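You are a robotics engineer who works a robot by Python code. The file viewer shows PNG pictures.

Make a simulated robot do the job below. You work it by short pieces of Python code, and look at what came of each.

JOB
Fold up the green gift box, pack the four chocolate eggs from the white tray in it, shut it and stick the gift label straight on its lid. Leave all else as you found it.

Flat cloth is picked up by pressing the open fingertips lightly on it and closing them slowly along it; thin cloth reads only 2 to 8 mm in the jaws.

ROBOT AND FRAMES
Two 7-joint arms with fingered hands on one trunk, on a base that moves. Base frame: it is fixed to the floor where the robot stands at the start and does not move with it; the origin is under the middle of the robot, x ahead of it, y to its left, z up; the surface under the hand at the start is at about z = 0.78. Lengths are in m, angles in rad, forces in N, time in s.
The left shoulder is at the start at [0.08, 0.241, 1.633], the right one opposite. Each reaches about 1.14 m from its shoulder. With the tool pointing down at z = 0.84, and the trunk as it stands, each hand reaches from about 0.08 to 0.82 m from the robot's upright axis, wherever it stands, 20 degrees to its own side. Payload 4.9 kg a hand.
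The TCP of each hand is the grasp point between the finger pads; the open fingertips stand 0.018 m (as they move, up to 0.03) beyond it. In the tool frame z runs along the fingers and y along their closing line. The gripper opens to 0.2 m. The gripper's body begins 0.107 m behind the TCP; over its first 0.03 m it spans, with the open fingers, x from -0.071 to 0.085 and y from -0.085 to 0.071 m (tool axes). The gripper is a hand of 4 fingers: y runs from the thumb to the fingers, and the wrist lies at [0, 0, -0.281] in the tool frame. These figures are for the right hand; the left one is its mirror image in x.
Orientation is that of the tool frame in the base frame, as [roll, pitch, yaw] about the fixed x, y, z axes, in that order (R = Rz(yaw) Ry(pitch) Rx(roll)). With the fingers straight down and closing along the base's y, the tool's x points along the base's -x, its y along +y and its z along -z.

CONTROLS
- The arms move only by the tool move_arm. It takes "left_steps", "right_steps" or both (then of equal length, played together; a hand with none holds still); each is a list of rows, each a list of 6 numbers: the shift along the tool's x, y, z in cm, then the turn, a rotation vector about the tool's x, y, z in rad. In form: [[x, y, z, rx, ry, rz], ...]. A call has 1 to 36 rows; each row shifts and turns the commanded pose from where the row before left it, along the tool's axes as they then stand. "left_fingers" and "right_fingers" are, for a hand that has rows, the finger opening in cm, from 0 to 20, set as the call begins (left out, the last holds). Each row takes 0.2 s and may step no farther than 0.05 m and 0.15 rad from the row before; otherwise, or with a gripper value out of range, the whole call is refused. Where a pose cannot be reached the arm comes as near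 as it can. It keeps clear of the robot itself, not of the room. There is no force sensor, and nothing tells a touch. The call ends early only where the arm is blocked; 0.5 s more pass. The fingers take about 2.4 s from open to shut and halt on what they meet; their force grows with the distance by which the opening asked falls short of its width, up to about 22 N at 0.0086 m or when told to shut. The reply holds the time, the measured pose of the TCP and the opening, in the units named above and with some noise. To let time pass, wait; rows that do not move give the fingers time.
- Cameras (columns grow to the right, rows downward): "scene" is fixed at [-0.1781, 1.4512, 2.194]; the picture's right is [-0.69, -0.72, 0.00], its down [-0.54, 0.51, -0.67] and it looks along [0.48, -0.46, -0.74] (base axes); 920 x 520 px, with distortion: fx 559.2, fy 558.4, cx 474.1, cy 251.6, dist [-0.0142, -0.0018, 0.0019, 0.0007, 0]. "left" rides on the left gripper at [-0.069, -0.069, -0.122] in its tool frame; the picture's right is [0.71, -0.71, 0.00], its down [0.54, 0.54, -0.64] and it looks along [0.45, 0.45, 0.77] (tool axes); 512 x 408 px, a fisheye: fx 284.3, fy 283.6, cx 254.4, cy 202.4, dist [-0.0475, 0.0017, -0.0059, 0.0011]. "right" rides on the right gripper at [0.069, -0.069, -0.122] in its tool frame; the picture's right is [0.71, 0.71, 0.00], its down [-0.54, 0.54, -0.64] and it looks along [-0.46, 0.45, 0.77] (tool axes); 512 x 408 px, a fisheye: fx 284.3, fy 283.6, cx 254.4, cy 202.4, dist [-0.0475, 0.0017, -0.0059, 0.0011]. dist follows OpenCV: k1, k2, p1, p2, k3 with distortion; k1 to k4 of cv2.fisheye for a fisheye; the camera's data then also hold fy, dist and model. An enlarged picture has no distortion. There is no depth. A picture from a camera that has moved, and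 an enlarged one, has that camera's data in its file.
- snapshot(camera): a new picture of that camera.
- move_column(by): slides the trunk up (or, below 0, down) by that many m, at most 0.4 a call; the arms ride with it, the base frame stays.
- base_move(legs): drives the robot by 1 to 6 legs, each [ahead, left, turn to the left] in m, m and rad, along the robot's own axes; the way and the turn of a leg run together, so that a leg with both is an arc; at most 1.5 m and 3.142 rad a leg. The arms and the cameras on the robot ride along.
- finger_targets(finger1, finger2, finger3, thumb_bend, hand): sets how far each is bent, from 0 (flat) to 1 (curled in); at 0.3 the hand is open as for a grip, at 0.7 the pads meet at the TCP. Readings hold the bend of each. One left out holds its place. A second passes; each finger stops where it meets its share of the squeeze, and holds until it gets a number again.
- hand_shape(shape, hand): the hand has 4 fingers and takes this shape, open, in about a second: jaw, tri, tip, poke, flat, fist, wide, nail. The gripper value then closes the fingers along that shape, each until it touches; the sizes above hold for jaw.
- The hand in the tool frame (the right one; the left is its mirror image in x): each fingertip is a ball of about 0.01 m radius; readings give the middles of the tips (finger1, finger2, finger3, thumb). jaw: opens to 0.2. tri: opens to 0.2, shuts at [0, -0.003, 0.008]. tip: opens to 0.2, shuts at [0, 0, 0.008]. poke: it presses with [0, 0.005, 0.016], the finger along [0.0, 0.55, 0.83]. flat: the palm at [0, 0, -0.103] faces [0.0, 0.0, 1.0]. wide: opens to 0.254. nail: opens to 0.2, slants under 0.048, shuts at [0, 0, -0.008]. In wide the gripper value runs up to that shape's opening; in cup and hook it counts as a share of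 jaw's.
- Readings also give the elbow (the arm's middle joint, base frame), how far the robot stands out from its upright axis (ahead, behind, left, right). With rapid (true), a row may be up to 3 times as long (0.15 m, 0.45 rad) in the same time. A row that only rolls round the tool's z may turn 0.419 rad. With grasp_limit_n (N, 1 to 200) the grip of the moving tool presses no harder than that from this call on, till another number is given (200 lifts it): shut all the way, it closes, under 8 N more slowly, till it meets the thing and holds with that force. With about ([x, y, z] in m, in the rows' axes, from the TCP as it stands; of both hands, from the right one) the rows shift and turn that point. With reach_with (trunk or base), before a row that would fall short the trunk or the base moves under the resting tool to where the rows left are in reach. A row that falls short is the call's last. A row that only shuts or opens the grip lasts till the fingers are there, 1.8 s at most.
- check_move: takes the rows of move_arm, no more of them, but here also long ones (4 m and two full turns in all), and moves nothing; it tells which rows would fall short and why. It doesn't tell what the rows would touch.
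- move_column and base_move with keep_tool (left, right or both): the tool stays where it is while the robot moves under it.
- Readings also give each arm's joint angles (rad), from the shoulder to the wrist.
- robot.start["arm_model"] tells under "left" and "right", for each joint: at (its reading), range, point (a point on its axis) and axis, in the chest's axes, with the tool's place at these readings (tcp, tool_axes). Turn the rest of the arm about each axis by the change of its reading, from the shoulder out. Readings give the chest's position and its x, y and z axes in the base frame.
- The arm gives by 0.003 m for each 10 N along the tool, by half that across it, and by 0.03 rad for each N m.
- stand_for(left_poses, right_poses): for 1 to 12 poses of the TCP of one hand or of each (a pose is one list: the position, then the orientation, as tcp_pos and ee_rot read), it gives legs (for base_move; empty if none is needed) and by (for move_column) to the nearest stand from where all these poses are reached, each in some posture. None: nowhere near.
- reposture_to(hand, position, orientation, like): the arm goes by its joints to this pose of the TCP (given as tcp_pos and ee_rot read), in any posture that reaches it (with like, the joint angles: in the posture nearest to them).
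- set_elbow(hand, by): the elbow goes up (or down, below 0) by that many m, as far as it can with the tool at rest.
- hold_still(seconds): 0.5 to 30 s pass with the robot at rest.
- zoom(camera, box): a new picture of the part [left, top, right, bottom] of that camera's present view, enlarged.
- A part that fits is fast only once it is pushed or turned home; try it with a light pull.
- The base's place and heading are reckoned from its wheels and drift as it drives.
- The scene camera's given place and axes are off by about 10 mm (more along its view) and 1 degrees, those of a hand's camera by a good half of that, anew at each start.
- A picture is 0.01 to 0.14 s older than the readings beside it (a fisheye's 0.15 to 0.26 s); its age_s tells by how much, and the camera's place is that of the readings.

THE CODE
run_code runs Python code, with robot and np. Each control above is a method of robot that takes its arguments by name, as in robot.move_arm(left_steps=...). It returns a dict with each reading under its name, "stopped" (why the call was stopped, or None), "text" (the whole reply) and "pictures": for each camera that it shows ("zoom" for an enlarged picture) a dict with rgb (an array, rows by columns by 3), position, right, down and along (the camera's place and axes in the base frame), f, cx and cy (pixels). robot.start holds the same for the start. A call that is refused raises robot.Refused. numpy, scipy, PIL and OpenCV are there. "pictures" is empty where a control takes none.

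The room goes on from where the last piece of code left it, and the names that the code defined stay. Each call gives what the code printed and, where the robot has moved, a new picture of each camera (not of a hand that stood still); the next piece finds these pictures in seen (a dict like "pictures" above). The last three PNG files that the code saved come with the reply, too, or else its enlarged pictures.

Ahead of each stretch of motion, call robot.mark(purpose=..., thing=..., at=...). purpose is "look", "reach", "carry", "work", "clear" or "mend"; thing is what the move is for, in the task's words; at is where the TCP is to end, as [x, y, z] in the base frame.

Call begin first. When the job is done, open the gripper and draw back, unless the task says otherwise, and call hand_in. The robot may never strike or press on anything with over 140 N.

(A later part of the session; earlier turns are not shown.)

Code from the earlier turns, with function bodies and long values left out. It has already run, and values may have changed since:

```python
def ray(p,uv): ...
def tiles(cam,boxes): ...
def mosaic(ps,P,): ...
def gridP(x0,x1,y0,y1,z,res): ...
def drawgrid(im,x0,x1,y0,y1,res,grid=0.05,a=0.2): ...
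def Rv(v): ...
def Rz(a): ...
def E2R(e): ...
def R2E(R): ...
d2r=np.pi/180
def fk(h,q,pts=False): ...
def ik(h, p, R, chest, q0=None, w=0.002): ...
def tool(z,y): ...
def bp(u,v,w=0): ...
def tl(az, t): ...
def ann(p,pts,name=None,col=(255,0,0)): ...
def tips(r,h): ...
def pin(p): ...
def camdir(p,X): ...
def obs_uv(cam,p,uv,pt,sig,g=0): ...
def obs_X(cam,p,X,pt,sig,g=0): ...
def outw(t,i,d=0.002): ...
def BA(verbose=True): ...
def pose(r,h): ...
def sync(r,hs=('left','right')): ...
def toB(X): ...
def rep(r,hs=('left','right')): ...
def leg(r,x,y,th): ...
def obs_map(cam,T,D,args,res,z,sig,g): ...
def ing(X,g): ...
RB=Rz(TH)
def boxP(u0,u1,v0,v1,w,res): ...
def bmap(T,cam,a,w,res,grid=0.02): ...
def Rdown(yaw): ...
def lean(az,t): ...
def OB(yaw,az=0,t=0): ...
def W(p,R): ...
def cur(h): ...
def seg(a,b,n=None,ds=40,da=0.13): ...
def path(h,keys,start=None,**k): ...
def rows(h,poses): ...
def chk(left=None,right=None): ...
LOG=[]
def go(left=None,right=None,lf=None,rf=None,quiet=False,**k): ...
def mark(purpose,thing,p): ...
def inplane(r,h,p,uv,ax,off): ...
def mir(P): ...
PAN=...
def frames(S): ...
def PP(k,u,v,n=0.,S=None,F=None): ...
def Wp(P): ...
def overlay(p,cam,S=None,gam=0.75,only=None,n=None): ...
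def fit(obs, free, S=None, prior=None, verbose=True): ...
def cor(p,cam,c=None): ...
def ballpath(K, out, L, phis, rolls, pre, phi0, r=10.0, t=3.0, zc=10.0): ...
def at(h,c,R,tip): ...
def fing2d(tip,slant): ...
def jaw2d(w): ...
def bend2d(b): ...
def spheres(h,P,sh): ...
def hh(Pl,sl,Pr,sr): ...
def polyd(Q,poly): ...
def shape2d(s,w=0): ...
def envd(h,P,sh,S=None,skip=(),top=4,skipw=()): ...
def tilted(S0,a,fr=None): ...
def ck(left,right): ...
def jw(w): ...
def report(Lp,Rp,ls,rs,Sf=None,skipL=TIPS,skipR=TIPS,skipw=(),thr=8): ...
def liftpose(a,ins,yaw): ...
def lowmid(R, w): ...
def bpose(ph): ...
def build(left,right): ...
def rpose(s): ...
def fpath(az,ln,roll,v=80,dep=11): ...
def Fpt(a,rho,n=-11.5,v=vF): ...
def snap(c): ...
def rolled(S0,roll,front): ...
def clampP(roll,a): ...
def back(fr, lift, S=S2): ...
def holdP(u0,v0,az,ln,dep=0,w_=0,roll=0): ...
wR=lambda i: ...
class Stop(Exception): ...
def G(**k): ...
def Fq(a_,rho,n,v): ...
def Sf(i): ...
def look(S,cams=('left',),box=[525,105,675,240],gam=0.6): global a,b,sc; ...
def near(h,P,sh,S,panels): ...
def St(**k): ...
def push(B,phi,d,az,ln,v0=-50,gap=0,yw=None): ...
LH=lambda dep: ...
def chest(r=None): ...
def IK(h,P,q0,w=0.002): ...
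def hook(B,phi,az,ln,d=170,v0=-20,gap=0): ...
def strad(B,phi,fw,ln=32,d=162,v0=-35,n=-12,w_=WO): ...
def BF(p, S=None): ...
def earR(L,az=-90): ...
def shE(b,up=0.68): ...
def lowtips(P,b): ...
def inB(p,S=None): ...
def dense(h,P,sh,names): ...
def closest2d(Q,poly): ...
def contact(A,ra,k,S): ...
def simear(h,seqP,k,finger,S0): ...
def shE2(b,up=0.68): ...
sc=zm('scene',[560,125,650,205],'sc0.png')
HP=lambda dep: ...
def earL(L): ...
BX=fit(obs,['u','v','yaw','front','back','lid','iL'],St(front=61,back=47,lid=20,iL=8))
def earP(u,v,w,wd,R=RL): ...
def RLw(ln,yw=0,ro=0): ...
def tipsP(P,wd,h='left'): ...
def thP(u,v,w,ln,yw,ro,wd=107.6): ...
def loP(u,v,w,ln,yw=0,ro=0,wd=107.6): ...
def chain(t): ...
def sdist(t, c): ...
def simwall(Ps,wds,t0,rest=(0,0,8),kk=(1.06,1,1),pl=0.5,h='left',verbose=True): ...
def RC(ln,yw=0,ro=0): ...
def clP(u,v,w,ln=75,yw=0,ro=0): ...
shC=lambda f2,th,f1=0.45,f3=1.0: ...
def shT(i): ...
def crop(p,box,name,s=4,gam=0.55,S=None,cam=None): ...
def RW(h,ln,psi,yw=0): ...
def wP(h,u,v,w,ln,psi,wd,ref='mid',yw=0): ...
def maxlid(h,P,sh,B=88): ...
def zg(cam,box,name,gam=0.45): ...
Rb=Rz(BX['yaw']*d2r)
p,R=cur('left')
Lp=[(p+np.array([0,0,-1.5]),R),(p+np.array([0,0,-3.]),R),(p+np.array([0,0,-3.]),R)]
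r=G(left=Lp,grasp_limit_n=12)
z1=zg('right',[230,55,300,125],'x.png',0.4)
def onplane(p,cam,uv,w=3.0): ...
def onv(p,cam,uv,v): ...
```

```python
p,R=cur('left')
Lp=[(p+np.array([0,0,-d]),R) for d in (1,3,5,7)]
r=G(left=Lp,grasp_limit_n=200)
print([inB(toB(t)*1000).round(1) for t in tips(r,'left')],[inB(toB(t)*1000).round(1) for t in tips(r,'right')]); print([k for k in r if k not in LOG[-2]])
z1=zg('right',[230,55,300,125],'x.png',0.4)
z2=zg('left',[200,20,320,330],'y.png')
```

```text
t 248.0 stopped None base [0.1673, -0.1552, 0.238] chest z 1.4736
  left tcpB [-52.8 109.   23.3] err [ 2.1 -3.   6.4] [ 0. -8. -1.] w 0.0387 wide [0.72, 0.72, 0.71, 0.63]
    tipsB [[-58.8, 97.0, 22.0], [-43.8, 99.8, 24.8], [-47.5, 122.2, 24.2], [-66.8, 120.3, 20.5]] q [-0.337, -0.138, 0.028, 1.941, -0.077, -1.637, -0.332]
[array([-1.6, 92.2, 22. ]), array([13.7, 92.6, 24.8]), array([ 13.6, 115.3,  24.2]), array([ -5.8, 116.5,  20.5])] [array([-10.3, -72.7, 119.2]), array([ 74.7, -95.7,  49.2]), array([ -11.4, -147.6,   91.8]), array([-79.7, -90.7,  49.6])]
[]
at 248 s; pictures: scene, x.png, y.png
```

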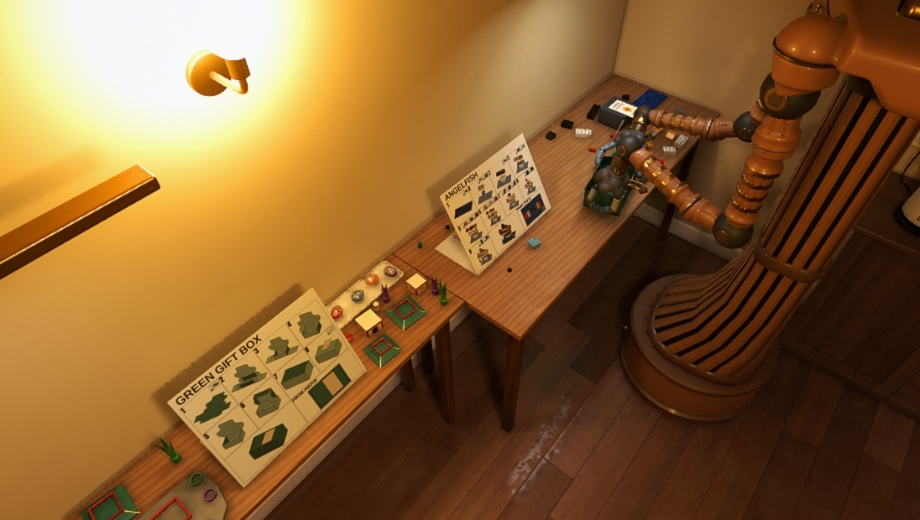

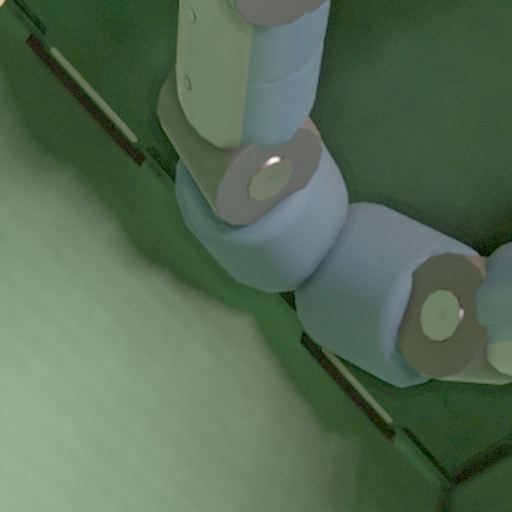

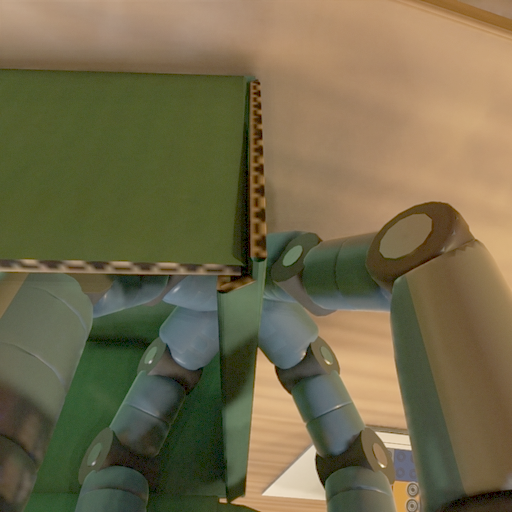

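```python
za=zg('left',[222,160,272,210],'x.png',0.4)
zb=zg('left',[222,295,272,345],'y.png',0.35)
zc=zg('scene',[588,186,608,201],'z.png',0.5)
```

```text
at 248 s; pictures: x.png, y.png, z.png
```

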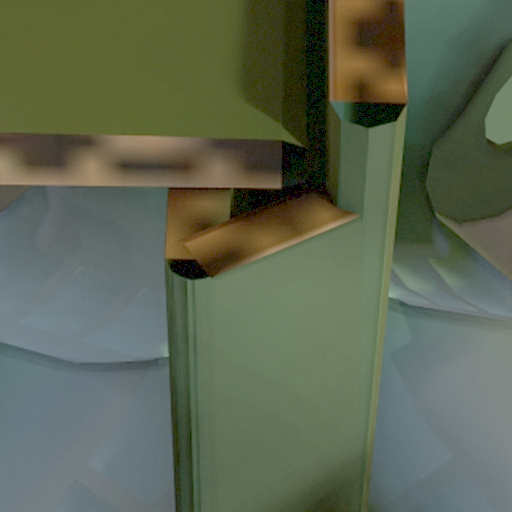

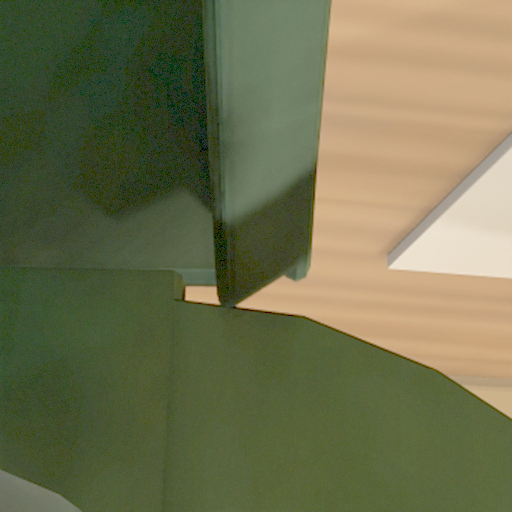

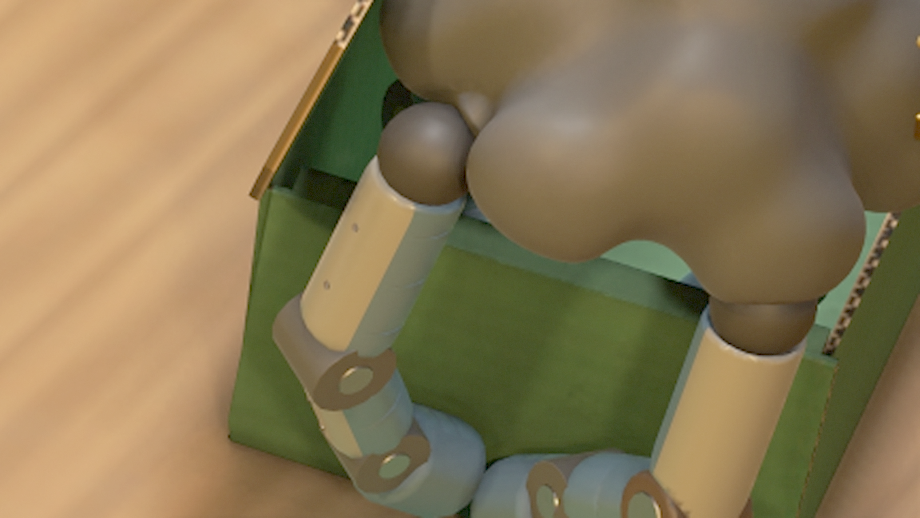

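```python
p,R=cur('left'); Rb=Rz(BX['yaw']*d2r); c=BF((5,106,15)); ax=Rb[:,0]
Lp=[]
for s in (0.25,0.5,0.75,1.0):
    Q=Rv(ax*11*s*d2r); Lp.append((c+Q@(p-c)+np.array([0,0,-4*s]),Q@R))
print(inB(p),inB(Lp[-1][0]),Lp[-1][1][:,2]@Rb,hh(Lp[-1],jw(10),cur('right'),shC(0.4,0.44)),ck(Lp,None))
r=G(left=Lp)
print([inB(toB(t)*1000).round(1) for t in tips(r,'left')],[inB(toB(t)*1000).round(1) for t in tips(r,'right')]); print([k for k in r if k not in LOG[-2]])
z1=zg('right',[230,55,300,125],'x.png',0.4)
z2=zg('left',[240,130,340,230],'y.png',0.4)
```

```text
[  4.61081458 106.5         16.87846202] [  4.61081458 106.13238614  12.93935388] [ 0.17364818  0.18791018 -0.96671406] (68.3, 'palm', 'f1dT') every row is in reach
t 249.3 stopped None base [0.1673, -0.1553, 0.238] chest z 1.4736
  left tcpB [-51.7 107.9  22.2] err [ 3.2 -3.8  9.3] [ -8. -16.  -7.] w 0.0393 wide [0.72, 0.72, 0.71, 0.63]
    tipsB [[-56.9, 96.1, 19.3], [-42.6, 98.5, 21.8], [-48.3, 123.5, 24.7], [-66.5, 119.9, 19.9]] q [-0.391, -0.084, -0.026, 1.869, -0.258, -1.716, -0.284]
[array([ 0.2, 91.1, 19.3]), array([14.6, 91.2, 21.8]), array([ 13. , 116.7,  24.7]), array([ -5.6, 116.1,  19.9])] [array([-10.4, -72.7, 119.3]), array([ 74.6, -95.8,  49.4]), array([ -11.5, -147.6,   91.9]), array([-79.8, -90.6,  49.7])]
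[]
at 249 s; pictures: scene, left, x.png, y.png
```

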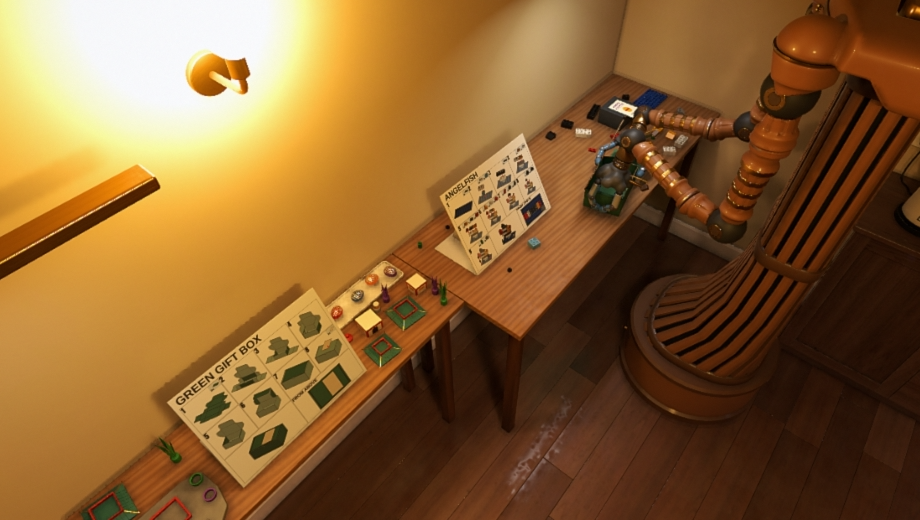

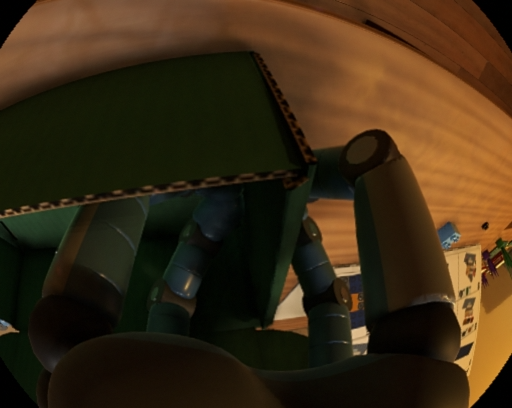

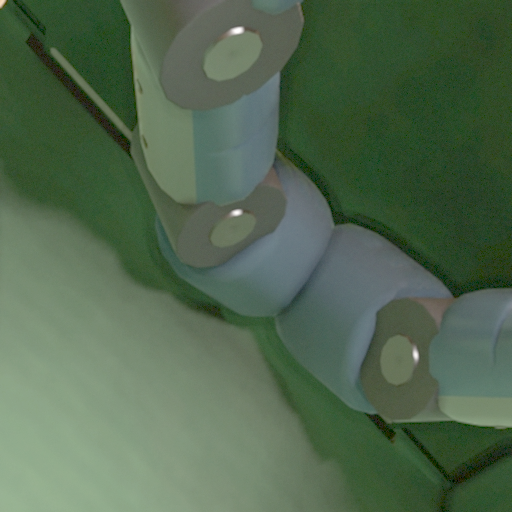

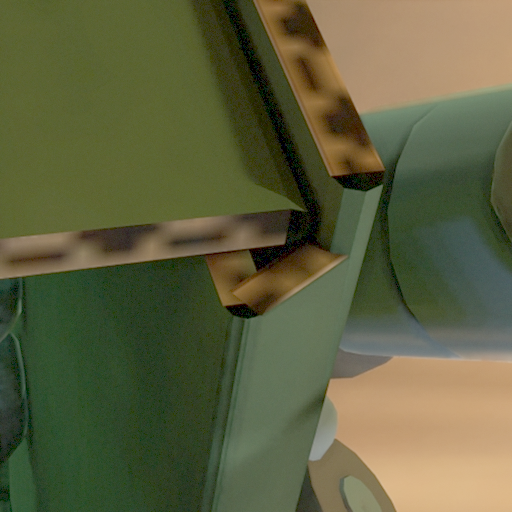

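```python
def onu(p,cam,uv,u):
    pc=cor(p,cam); o=inB(toB(pc['position'])*1000); d=(RB.T@ray(pc,uv)[0])@Rz(BX['yaw']*d2r); return o+d*(u-o[0])/d[0]
def tri2(obs):
    A=np.zeros((3,3)); B_=np.zeros(3); L=[]
    for p,cam,uv in obs:
        pc=cor(p,cam); o=inB(toB(pc['position'])*1000); d=(RB.T@ray(pc,uv)[0])@Rz(BX['yaw']*d2r); d/=np.linalg.norm(d); M=np.eye(3)-np.outer(d,d); A+=M; B_+=M@o; L.append((o,d))
    X=np.linalg.solve(A,B_); return X.round(1),[round(float(np.linalg.norm(np.cross(X-o,d))),1) for o,d in L]
print(inB(toB(cor(za,'left')['position'])*1000),inB(toB(cor(z2,'left')['position'])*1000))
pts={'outer top out':((406,104),(384,171),-67.5),'outer top in':((331,101),(332,176),-67.5),'strip top out':((357,215),(347,258),-63.5),'strip top in':((213,276),(259,314),-63.5),'strip bot in':((183,240),(232,292),-63.5),'strip bot out':((312,195),(312,243),-63.5),'inner top in':((166,259),(224,305),-63.5),'F top out':((281,141),(289,210),-68),'F top in':((281,187),(289,246),-65)}
for k,(A_,B_,u) in pts.items(): print(k,onu(za,'left',A_,u).round(1),onu(z2,'left',B_,u).round(1),tri2([(za,'left',A_),(z2,'left',B_)]))
```

```text
[-113.69423355  105.19966538  127.43393105] [-113.09021496   86.00849851  122.48971781]
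outer top out [-67.5 108.9  76.7] [-67.5 109.9  76.4] (array([-69.6, 108.7,  78.7]), [0.2, 0.2])
outer top in [-67.5 106.2  76.6] [-67.5 107.4  76.2] (array([-69.8, 106.2,  78.8]), [0.2, 0.2])
strip top out [-63.5 107.2  78.3] [-63.5 108.2  78. ] (array([-65.6, 107.1,  80.2]), [0.2, 0.2])
strip top in [-63.5 102.   81.4] [-63.5 102.8  80.8] (array([-65.3, 102.2,  82.6]), [0.3, 0.3])
strip bot in [-63.5 100.9  79.6] [-63.5 101.9  79.2] (array([-65.9, 101.1,  81.5]), [0.2, 0.2])
strip bot out [-63.5 105.5  77.3] [-63.5 106.7  76.7] (array([-66. , 105.6,  79.4]), [0.3, 0.3])
inner top in [-63.5 100.3  80.5] [-63.5 101.3  80. ] (array([-65.7, 100.5,  82.2]), [0.3, 0.3])
F top out [-68.  104.5  79.2] [-68.  104.4  78.6] (array([-67.7, 104.5,  78.6]), [0.2, 0.2])
F top in [-65.  104.4  78.4] [-65.  105.   78.1] (array([-66.1, 104.5,  79.3]), [0.1, 0.1])
at 249 s; pictures: none, as the robot has not moved
```

```python
p,R=cur('left')
Lp=[(p+np.array([0,0,d]),R) for d in (4,7.5,7.5,7.5)]
r=G(left=Lp,grasp_limit_n=4)
print([inB(toB(t)*1000).round(1) for t in tips(r,'left')],[inB(toB(t)*1000).round(1) for t in tips(r,'right')]); print([k for k in r if k not in LOG[-2]])
z1=zg('right',[228,53,258,83],'x.png',0.35)
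z2=zg('left',[240,130,340,230],'y.png',0.4)
```

```text
t 250.6 stopped None base [0.1674, -0.1553, 0.238] chest z 1.4737
  left tcpB [-53.1 108.9  19.3] err [ 1.8 -2.8 -1.1] [ -1. -11.  -4.] w 0.0376 wide [0.7, 0.68, 0.67, 0.62]
    tipsB [[-60.9, 96.1, 13.5], [-37.1, 98.4, 15.6], [-40.8, 125.9, 19.6], [-72.7, 125.1, 13.6]] q [-0.391, -0.086, -0.028, 1.868, -0.264, -1.717, -0.278]
[array([-3.8, 91.7, 13.5]), array([20. , 90.2, 15.6]), array([ 20.7, 117.9,  19.6]), array([-10.9, 122.2,  13.6])] [array([-10.2, -73.2, 119.4]), array([ 73.4, -94.9,  49.1]), array([ -11.3, -148.1,   91.9]), array([-80.1, -89.9,  49.3])]
[]
at 251 s; pictures: scene, x.png, y.png
```

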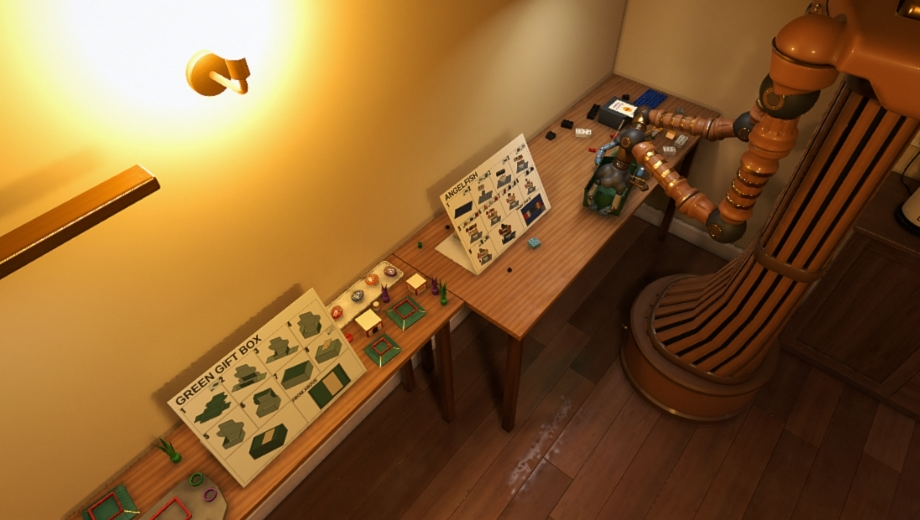

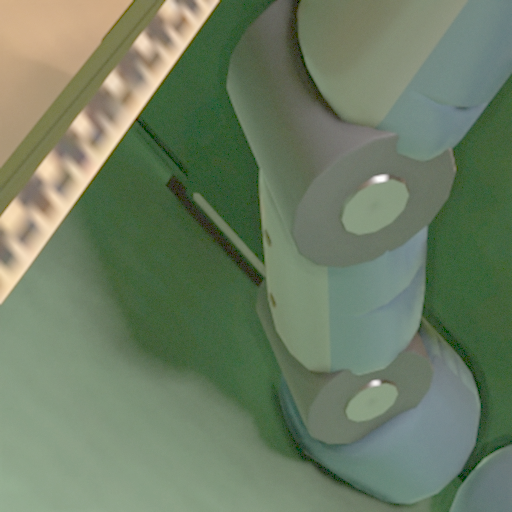

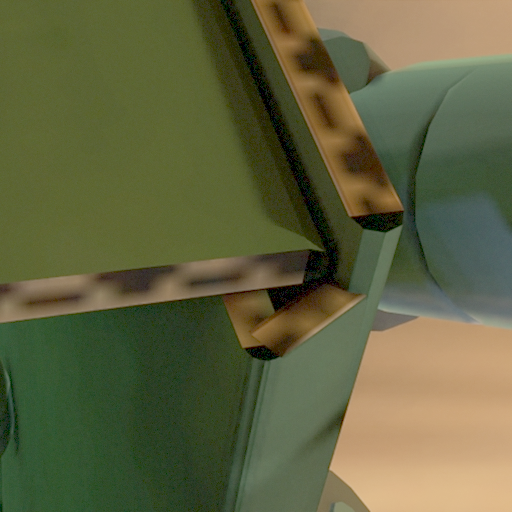

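```python
P=wP('left',6,104,42,0,10,50)
Lp=path('left',[P+(4,)])
mark('clear','left wall of the gift box',P[0])
r=G(left=Lp,lf=5.0,grasp_limit_n=200)
print([inB(toB(t)*1000).round(1) for t in tips(r,'left')],[inB(toB(t)*1000).round(1) for t in tips(r,'right')]); print([k for k in r if k not in LOG[-2]])
z1=zg('right',[215,20,315,125],'x.png',0.4)
z2=zg('left',[200,20,320,330],'y.png')
```

```text
t 253.2 stopped None base [0.1674, -0.1553, 0.238] chest z 1.4736
  left tcpB [-52.6 108.2  47.7] err [ 1.9 -1.4 -2.2] [ 1. -4.  1.] w 0.0512 wide [0.6, 0.6, 0.6, 0.6]
    tipsB [[-72.0, 79.2, 36.4], [-23.5, 88.2, 43.9], [-31.3, 136.5, 44.2], [-78.4, 129.7, 35.6]] q [-0.335, -0.129, 0.021, 1.991, -0.079, -1.7, -0.333]
[array([-17.5,  76.8,  36.4]), array([31.9, 77.9, 43.9]), array([ 31.8, 126.8,  44.2]), array([-15.7, 127.6,  35.6])] [array([ -9.9, -72.3, 119.4]), array([ 73.8, -94.5,  49.2]), array([ -11.2, -147.2,   91.9]), array([-79.3, -89. ,  50.2])]
[]
at 253 s; pictures: scene, left, x.png, y.png
```

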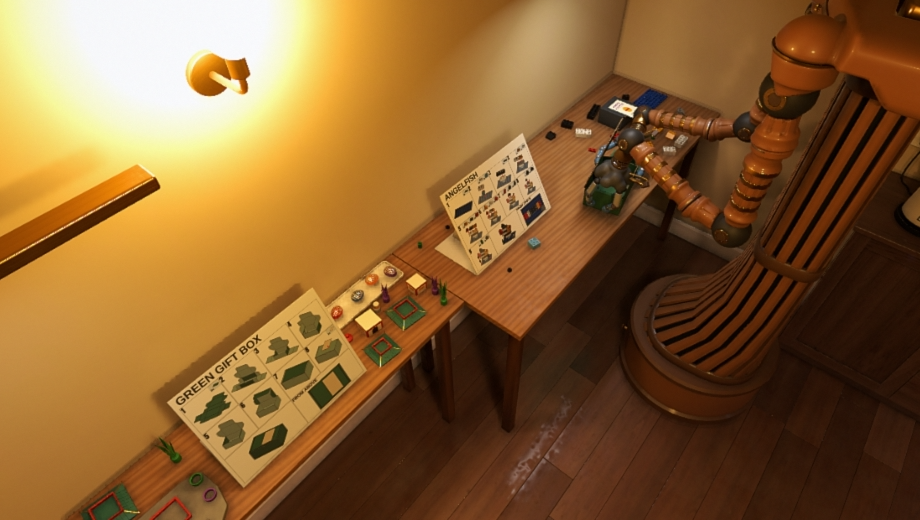

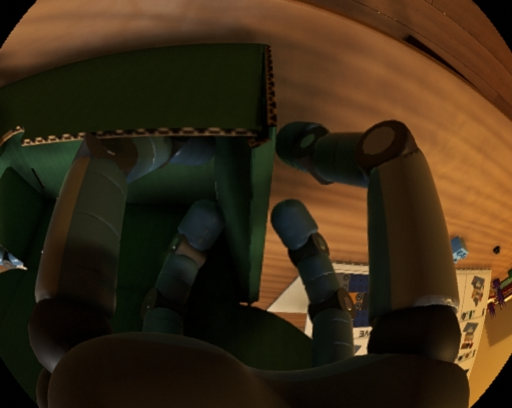

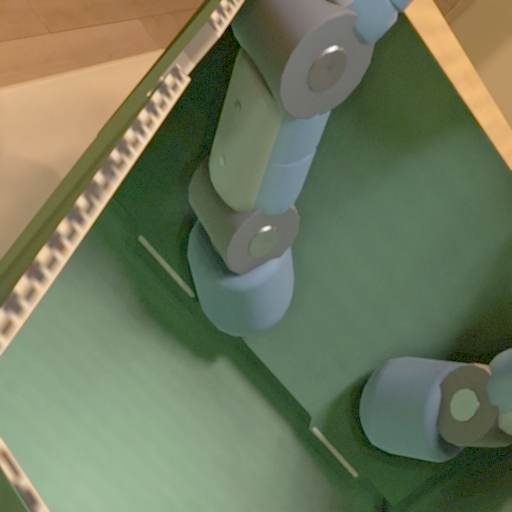

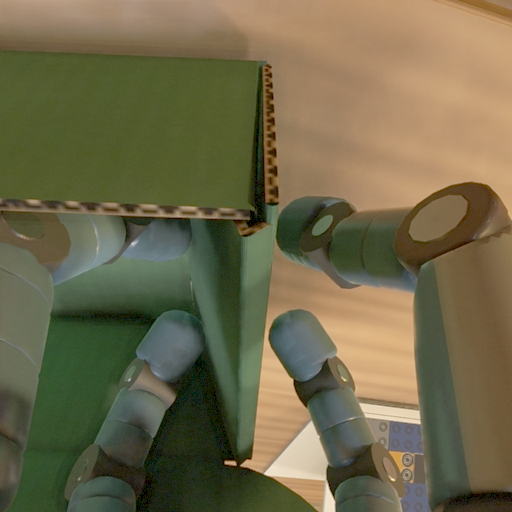

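```python
za=zg('left',[205,170,255,250],'x.png',0.35)
b=snap('left'); a=snap('right')
print(tri2([(z1,'right',(313,429)),(z2,'left',(192,280))]),tri2([(z1,'right',(356,476)),(z2,'left',(195,308))]))
for uv in [(140,237),(193,296),(313,429),(356,476)]: print([onv(z1,'right',uv,v).round(1) for v in (75,85,95)])
look(St(sL=50,iL=115),('left','right'),box=[525,105,675,240],gam=0.45)
za=zg('left',[205,170,255,250],'x.png',0.35)
```

```text
(array([25.4, 78.7, 17. ]), [1.2, 1.2]) (array([45.5, 78.2, 17.2]), [0.9, 0.9])
[array([-44.4,  75. ,  20.7]), array([-43.2,  85. ,  16. ]), array([-42. ,  95. ,  11.3])]
[array([-24.8,  75. ,  20.3]), array([-22.9,  85. ,  15.6]), array([-21.1,  95. ,  11. ])]
[array([24.8, 75. , 19.6]), array([28.6, 85. , 14.9]), array([32.3, 95. , 10.2])]
[array([44.7, 75. , 19.4]), array([49.1, 85. , 14.7]), array([53.6, 95. , 10. ])]
at 253 s; pictures: o3.png, o2.png, x.png
```

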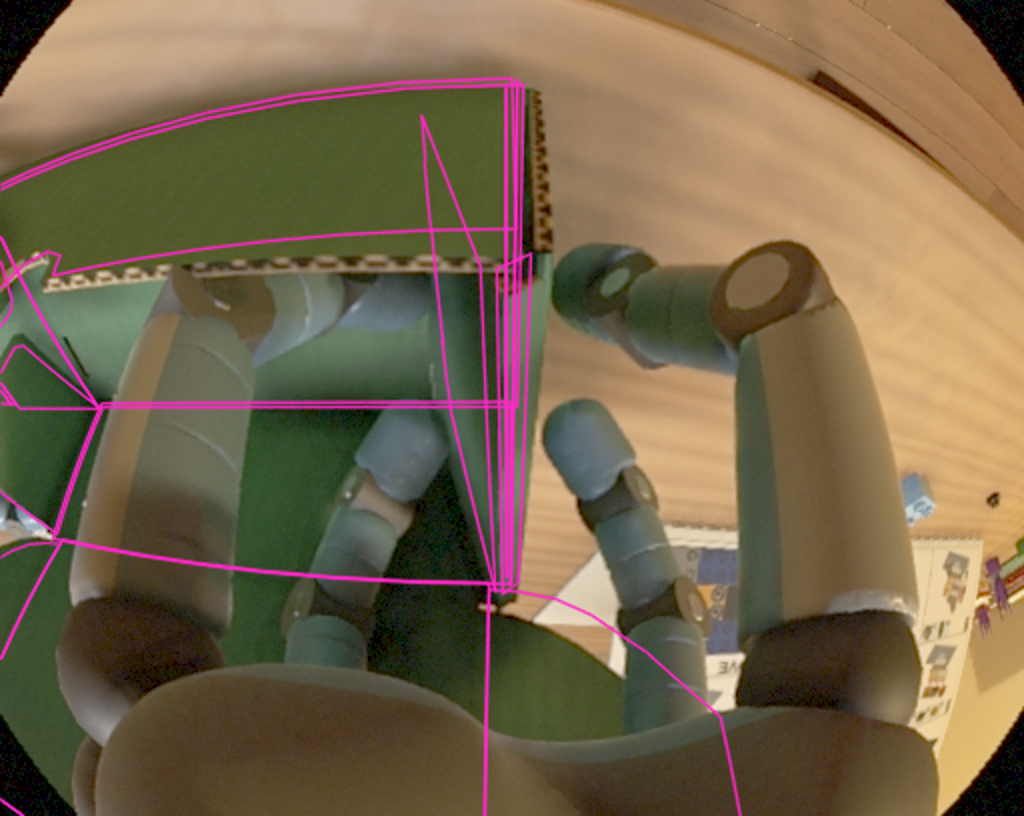

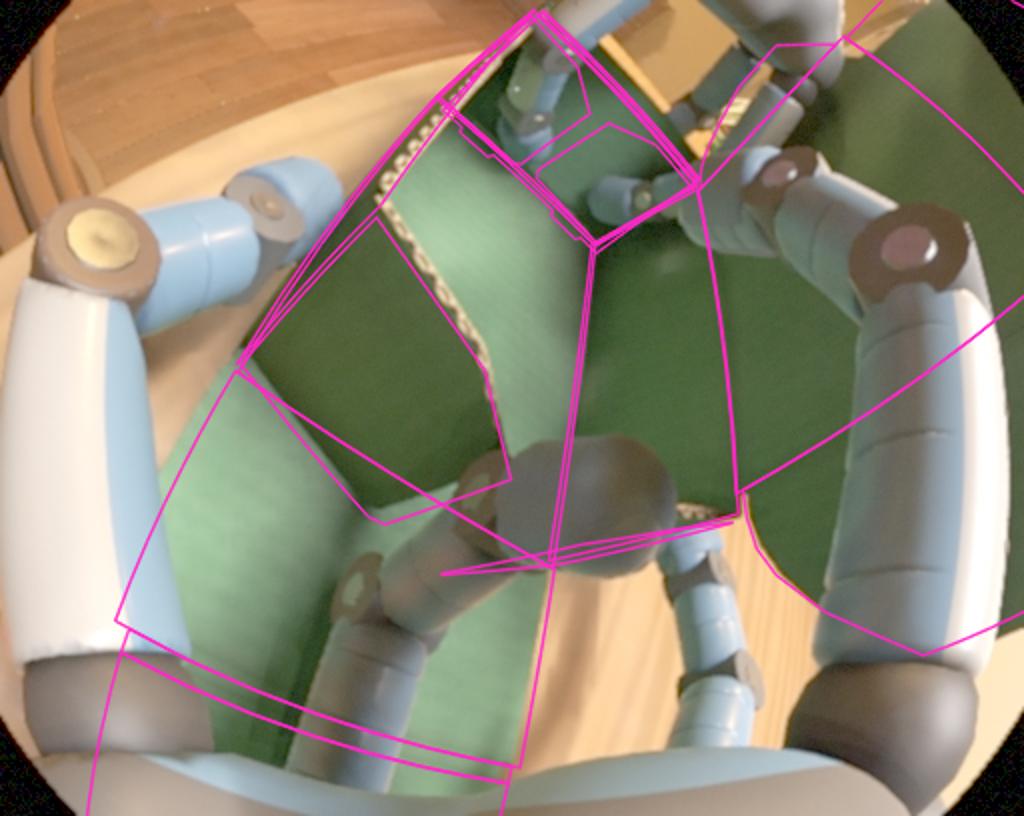

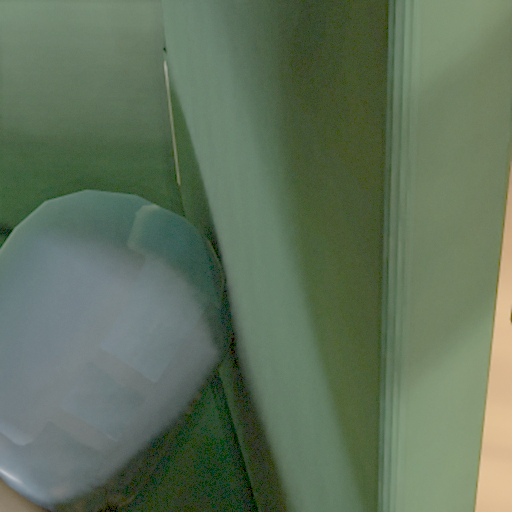

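```python
K=[wP('left',6,125,50,12,11,66,'low')+(2,),wP('left',2,122,62,30,12,66,'low')+(2,),wP('left',-2,121,73,45,12,66,'low')+(2,)]
Lp=path('left',K)
for Q in Lp: print(tipsP(Q,66).tolist(),near('left',Q,jw(66),BX,['front'])[0],maxlid('left',Q,jw(66),90))
print(ck(Lp,None))
S=St(sL=55,iL=72)
for bb in (0.6,0.65,0.7,0.76,0.84,0.92,1.0):
    sh=[bend2d(0.6),bend2d(bb),bend2d(0.57),bend2d(0.57)]
    A,ra,na=spheres('left',Lp[-1],sh); m=np.array([n.startswith('f2') for n in na]); F=frames(S); o=[]
    for k in ('oL','sL','iL'):
        R_,t_=F[k]; Q=(A[m]-t_)@R_; o.append(round(float((np.hypot(polyd(Q[:,:2],PAN[k][3]),np.maximum(np.abs(Q[:,2])-1.5,0))-ra[m]).min()),1))
    print(bb,o)
```

```text
[[-25.1, 69.4, 46.6], [34.7, 69.4, 57.7], [35.9, 129.8, 51.5], [-23.9, 129.9, 40.4]] 1.1 4.0
[[-26.3, 65.5, 56.6], [33.4, 65.5, 68.2], [35.8, 125.0, 55.8], [-23.8, 125.0, 44.2]] 4.8 5.0
[[-30.1, 67.1, 71.1], [29.4, 67.0, 83.2], [33.8, 123.8, 61.8], [-25.8, 123.8, 49.7]] 9.4 7.0
[[-34.1, 69.3, 85.4], [25.4, 69.3, 98.1], [31.7, 122.0, 68.3], [-27.7, 122.0, 55.7]] 15.3 9.0
[[-37.4, 73.4, 97.2], [22.1, 73.4, 109.8], [29.8, 121.7, 73.6], [-29.7, 121.7, 61.0]] 20.9 10.0
[[-40.7, 78.0, 108.7], [18.8, 78.0, 121.4], [27.7, 121.0, 79.3], [-31.7, 121.0, 66.7]] 24.5 10.0
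every row is in reach
0.6 [29.9, 24.1, 23.1]
0.65 [21.0, 15.2, 14.4]
0.7 [12.4, 6.6, 6.0]
0.76 [12.3, 8.4, 9.1]
0.84 [20.0, 19.5, 22.4]
0.92 [33.3, 32.7, 34.0]
1.0 [40.1, 39.3, 40.6]
at 253 s; pictures: scene
```

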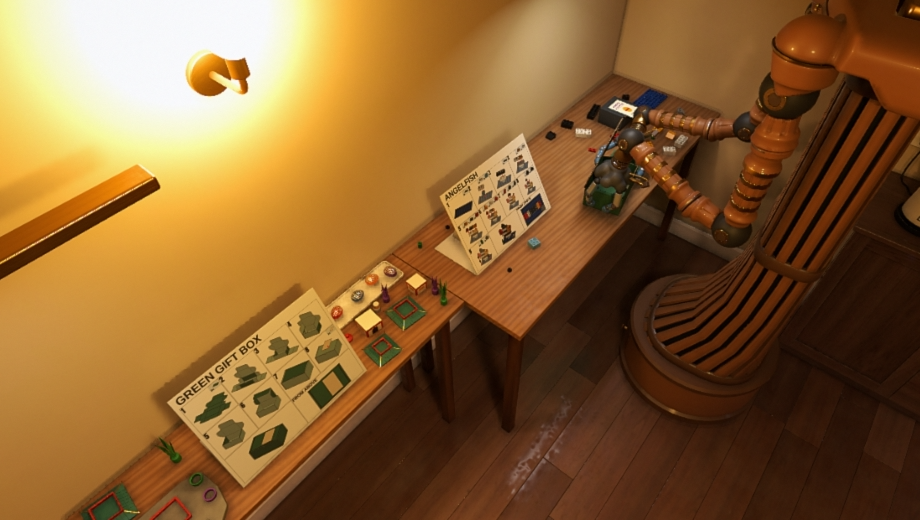

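```python
K=[wP('left',3,125,54,14,12,66,'low')+(2,),wP('left',0,123,65,31,13,66,'low')+(2,),wP('left',-3,122,76,45,13,66,'low')+(2,)]
Lp=path('left',K)
mark('mend','left wall of the gift box',Lp[-1][0])
r=G(left=Lp,lf=6.6)
print([inB(toB(t)*1000).round(1) for t in tips(r,'left')],[inB(toB(t)*1000).round(1) for t in tips(r,'right')])
look(St(sL=50,iL=75,lid=10),('left','right'),box=[525,105,675,240],gam=0.5)
```

```text
t 255.3 stopped None base [0.1674, -0.1553, 0.238] chest z 1.4745
  left tcpB [-68.7 108.2 100.3] err [-0.2 -1.3 -2.2] [ 3. -6. -2.] w 0.0669 wide [0.57, 0.56, 0.56, 0.57]
    tipsB [[-97.6, 76.5, 108.4], [-38.1, 84.0, 122.2], [-33.4, 130.9, 79.6], [-95.0, 120.1, 66.5]] q [-0.108, -0.265, 0.264, 2.03, 0.85, -1.534, -0.798]
[array([-43.2,  78.2, 108.4]), array([ 16.8,  76.1, 122.2]), array([ 28.9, 121.7,  79.6]), array([-33.7, 120.8,  66.5])] [array([ -9.6, -72.6, 119.3]), array([ 74.1, -94.9,  49.2]), array([ -11. , -147.5,   91.9]), array([-77.3, -89.4,  49.6])]
at 255 s; pictures: scene, left, o1.png, o3.png, o2.png
```

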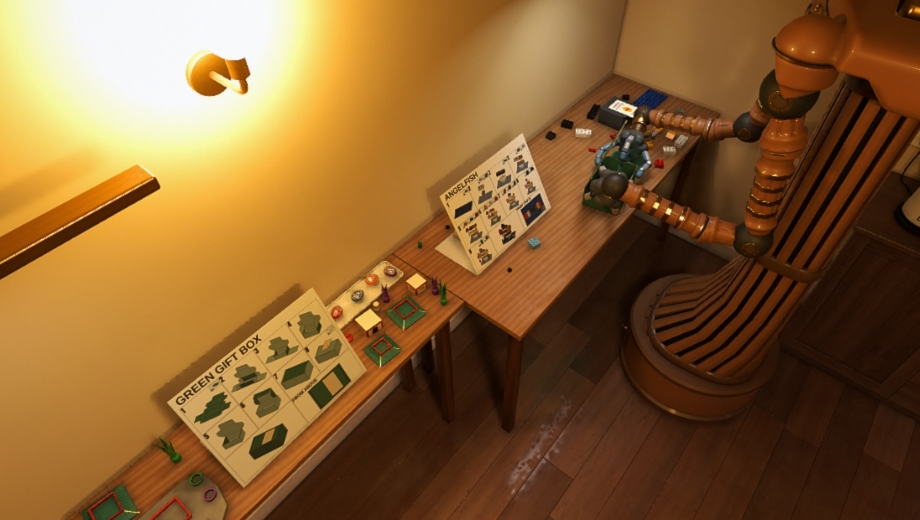

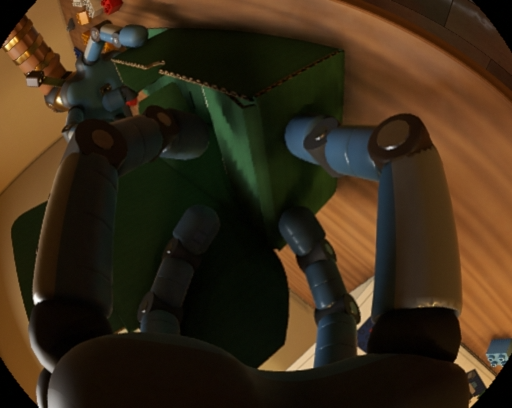

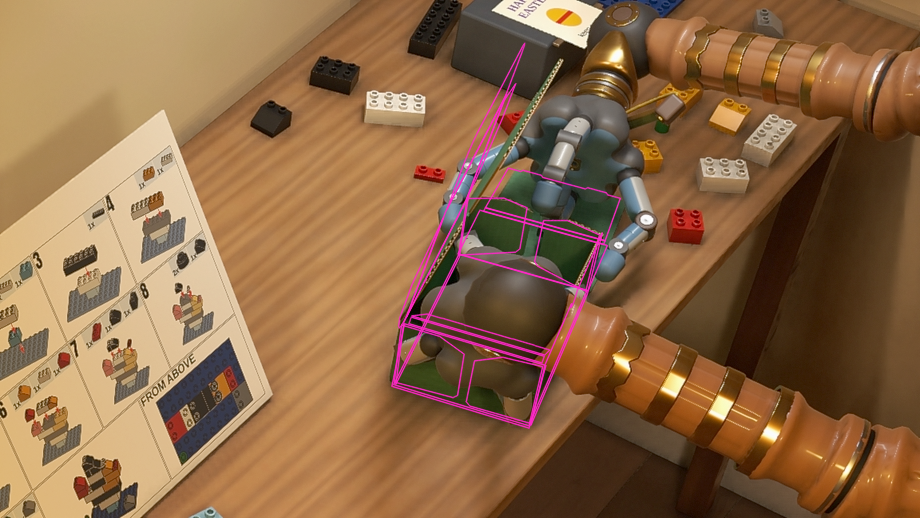

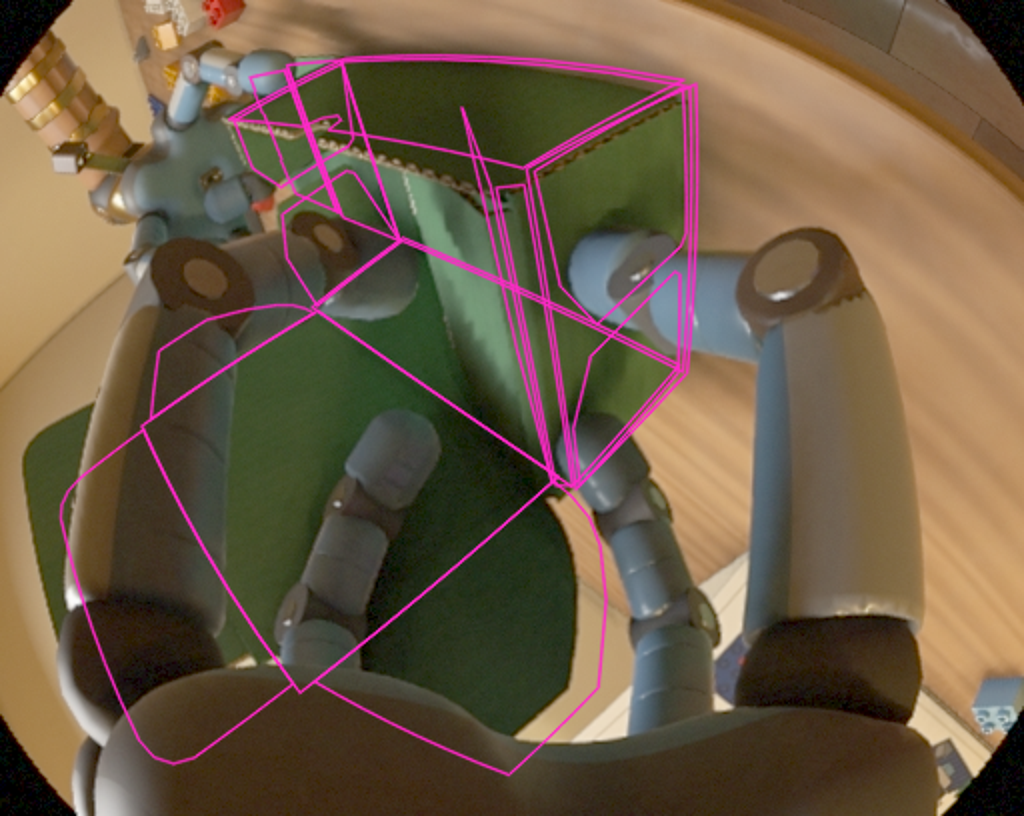

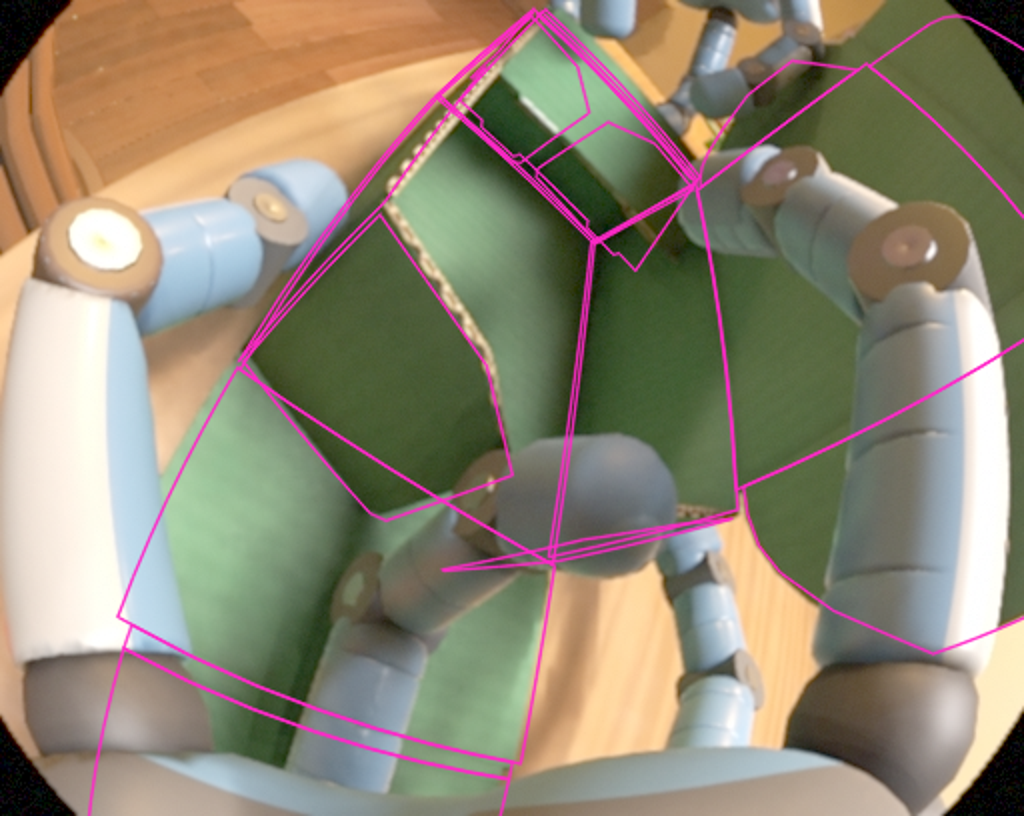

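```python
obs=[('left',b,(687/2,101/2),'oL',(-67.5,108,-1.5)),('left',b,(516/2,198/2),'oL',(-67.5,186.5,-1.5)),('right',a,(521/2,96/2),'iL',(-45,271,-1.5)),('right',a,(557/2,133/2),'iL',(-25,271,-1.5)),('right',a,(676/2,252/2),'iL',(60.5,269,0)),('right',a,(243/2,355/2),'base',(-67.5,-108,0)),
('scene',sc,(391,382),'oL',(67.5,108,-1.5)),('scene',sc,(530,425),'oL',(-67.5,108,-1.5)),('right',a,(388/2,203/2),'front',(-143.5,-105,0)),('right',a,(742/2,512/2),'back',(144.5,-105,0)),('scene',sc,(562,60),'tuck',(345,-83,0))]
S1=fit(obs,['u','v','yaw','w','roll','oL','iL','front','back','lid'],St(sL=45,iL=68,w=4,roll=1))
def fclear(h,P,sh,S,fn,panels):
    A,ra,na=spheres(h,P,sh); m=np.array([n.startswith(fn) for n in na]); F=frames(S); o=[]
    for k in panels:
        R_,t_=F[k]; Q=(A[m]-t_)@R_; o.append(round(float((np.hypot(polyd(Q[:,:2],PAN[k][3]),np.maximum(np.abs(Q[:,2])-1.5,0))-ra[m]).min()),1))
    return o
pa=(toB(pose(r,'left')[0])*1000,RB.T@pose(r,'left')[1])
for bb in (0.65,0.7,0.73,0.76,0.84): print(bb,fclear('left',pa,[bend2d(0.6),bend2d(bb),bend2d(0.57),bend2d(0.57)],S1,'f2',('oL','sL','iL')))
```

```text
{'u': -42.1, 'v': 11.3, 'yaw': 9.2, 'w': 4.2, 'roll': 2.6, 'oL': 89.2, 'iL': 66.3, 'front': 89.9, 'back': 83.8, 'lid': 26.4} res [3.3 1.3 0.6 2.7 1.5 1.5 1.  2.4 0.2 1.  1.4]
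0.65 [18.1, 12.7, 8.1]
0.7 [8.8, 3.3, -0.2]
0.73 [5.3, -0.6, -1.8]
0.76 [4.2, -1.4, -1.5]
0.84 [10.7, 10.3, 12.3]
at 255 s; pictures: none, as the robot has not moved
```

```python
r=robot.finger_targets(finger1=0.6,finger2=1.0,finger3=0.58,hand='left'); rep(r,('left',))
print(np.array(r['left_fingertips'])*1000)
```

```text
t 256.6 stopped None base [0.1674, -0.1553, 0.238] chest z 1.4745
  left tcpB [-68.4 108.4 100.2] err [ 0.  -1.2 -2.3] [ 3. -3. -2.] w 0.0407 fingers [0.6, 0.59, 0.58, 0.57]
    tipsB [[-90.7, 82.0, 106.3], [-41.7, 86.6, 118.2], [-37.5, 128.4, 81.3], [-94.8, 120.2, 66.4]] q [-0.108, -0.265, 0.264, 2.03, 0.846, -1.534, -0.794]
[[-34.3   0.2   7.5]
 [ -0.3  37.7   9.4]
 [ 40.6  -0.4   8. ]
 [ -0.6 -43.7   8.2]]
at 257 s; pictures: scene, left
```

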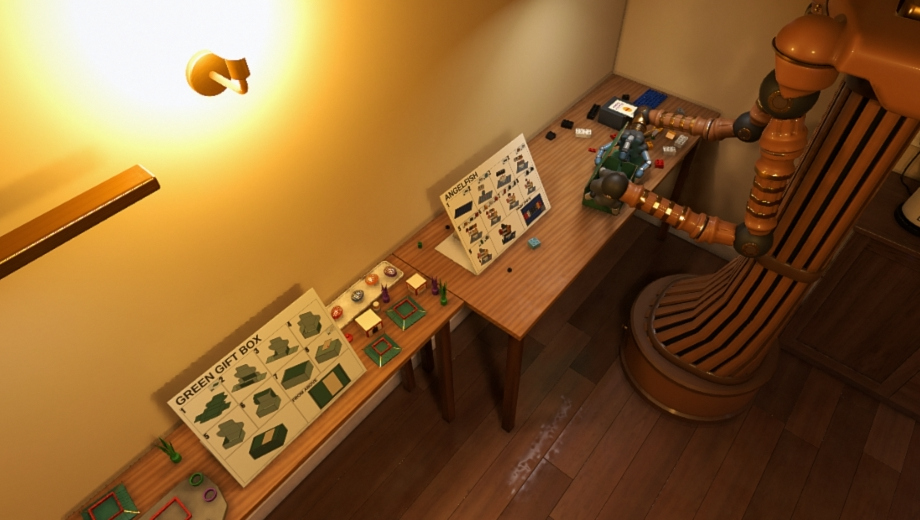

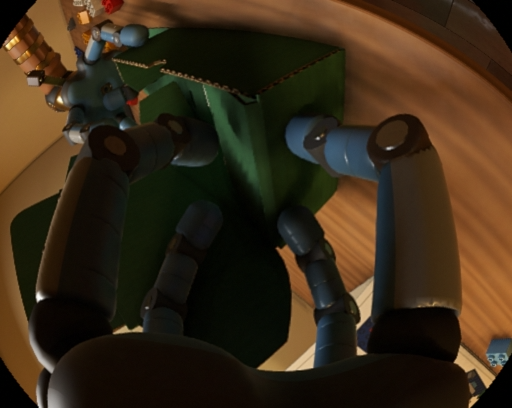

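```python
r=robot.finger_targets(finger2=1.0,hand='left'); rep(r,('left',))
print(np.array(r['left_fingertips'])*1000)
```

```text
t 258.2 stopped None base [0.1674, -0.1553, 0.238] chest z 1.4745
  left tcpB [-68.5 108.1 100.2] err [-0.1 -1.5 -2.3] [ 5. -4. -2.] w 0.0408 fingers [0.6, 0.77, 0.57, 0.57]
    tipsB [[-90.8, 81.7, 106.2], [-70.5, 113.8, 105.8], [-35.5, 129.6, 80.9], [-94.9, 120.0, 66.4]] q [-0.108, -0.264, 0.264, 2.028, 0.848, -1.536, -0.794]
[[-34.3   0.2   7.5]
 [  0.3   0.   -8.2]
 [ 43.1   0.    7.9]
 [ -0.6 -43.7   8.2]]
at 258 s; pictures: scene
```

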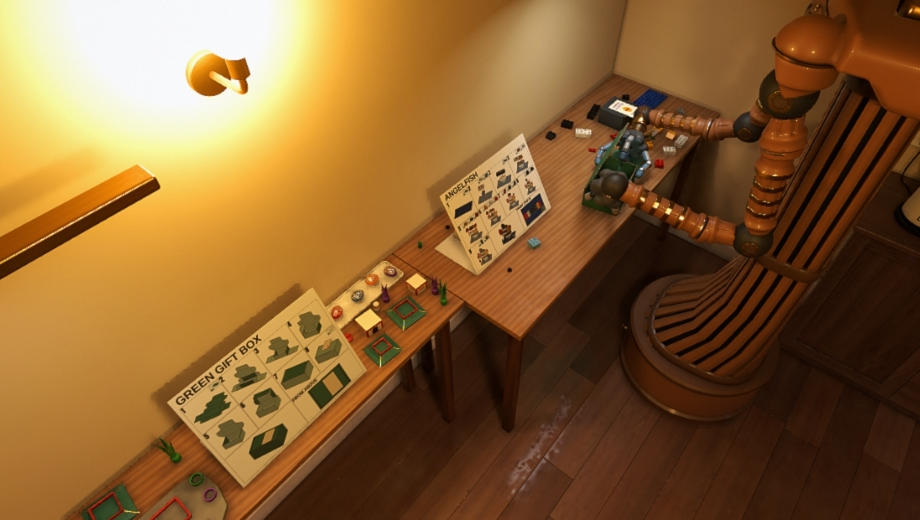

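```python
BX.update(v=10.0,u=-42.1,yaw=9.2,front=90,back=85,oL=90,sL=55,iL=100,lid=18)
K=[wP('left',-2,97,82,24,12,50)+(3,),wP('left',2,99,66,9,11,50)+(2,),wP('left',5,104,56,0,10,50)+(2,)]
Lp=path('left',K)
shB=[bend2d(0.6),bend2d(1.0),bend2d(0.57),bend2d(0.57)]
for Q in Lp: print(inB(Q[0]).round(0),fclear('left',Q,shB,BX,'f2',('sL',)),fclear('left',Q,shB,BX,('f3','th'),('oL',)),near('left',Q,shB,BX,['front'])[0],maxlid('left',Q,shB,86))
print(ck(Lp,None))
mark('work','left inner wall of the gift box',Lp[-1][0])
r=G(left=Lp)
print([inB(toB(t)*1000).round(1) for t in tips(r,'left')],np.array(r['left_fingertips'])*1000)
look(St(sL=50,iL=105),('left','right'),box=[525,105,675,240],gam=0.5)
```

```text
[ -8. 102.  98.] [35.9] [-4.5] 24.2 30.0
[ -6. 101.  94.] [32.3] [-1.9] 23.5 28.0
[ -4. 100.  89.] [28.5] [0.4] 20.7 25.0
[ -2. 100.  81.] [21.6] [3.3] 15.7 21.0
[  0. 100.  74.] [14.3] [5.8] 13.4 19.0
[  2. 102.  69.] [9.8] [8.9] 12.8 15.0
[  4. 104.  64.] [5.0] [12.0] 11.6 13.0
every row is in reach
t 260.1 stopped None base [0.1674, -0.1553, 0.238] chest z 1.4736
  left tcpB [-54.1 112.   61.1] err [ 1.1 -1.2 -2.8] [  1. -10.   7.] w 0.0407 fingers [0.6, 0.98, 0.57, 0.57]
    tipsB [[-71.6, 83.9, 48.5], [-85.7, 125.6, 109.6], [-28.2, 147.3, 58.9], [-88.1, 137.2, 47.3]] q [-0.333, -0.129, 0.03, 2.026, -0.077, -1.73, -0.339]
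[array([-17.3,  77.7,  48.5]), array([-24.6, 121.1, 109.6]), array([ 35.6, 133.3,  58.9]), array([-25.1, 132.9,  47.3])] [[-34.4   0.6   8.4]
 [ -0.6 -27.  -53. ]
 [ 43.1   0.    7.9]
 [ -0.6 -43.7   8.2]]
at 260 s; pictures: scene, left, o1.png, o3.png, o2.png
```

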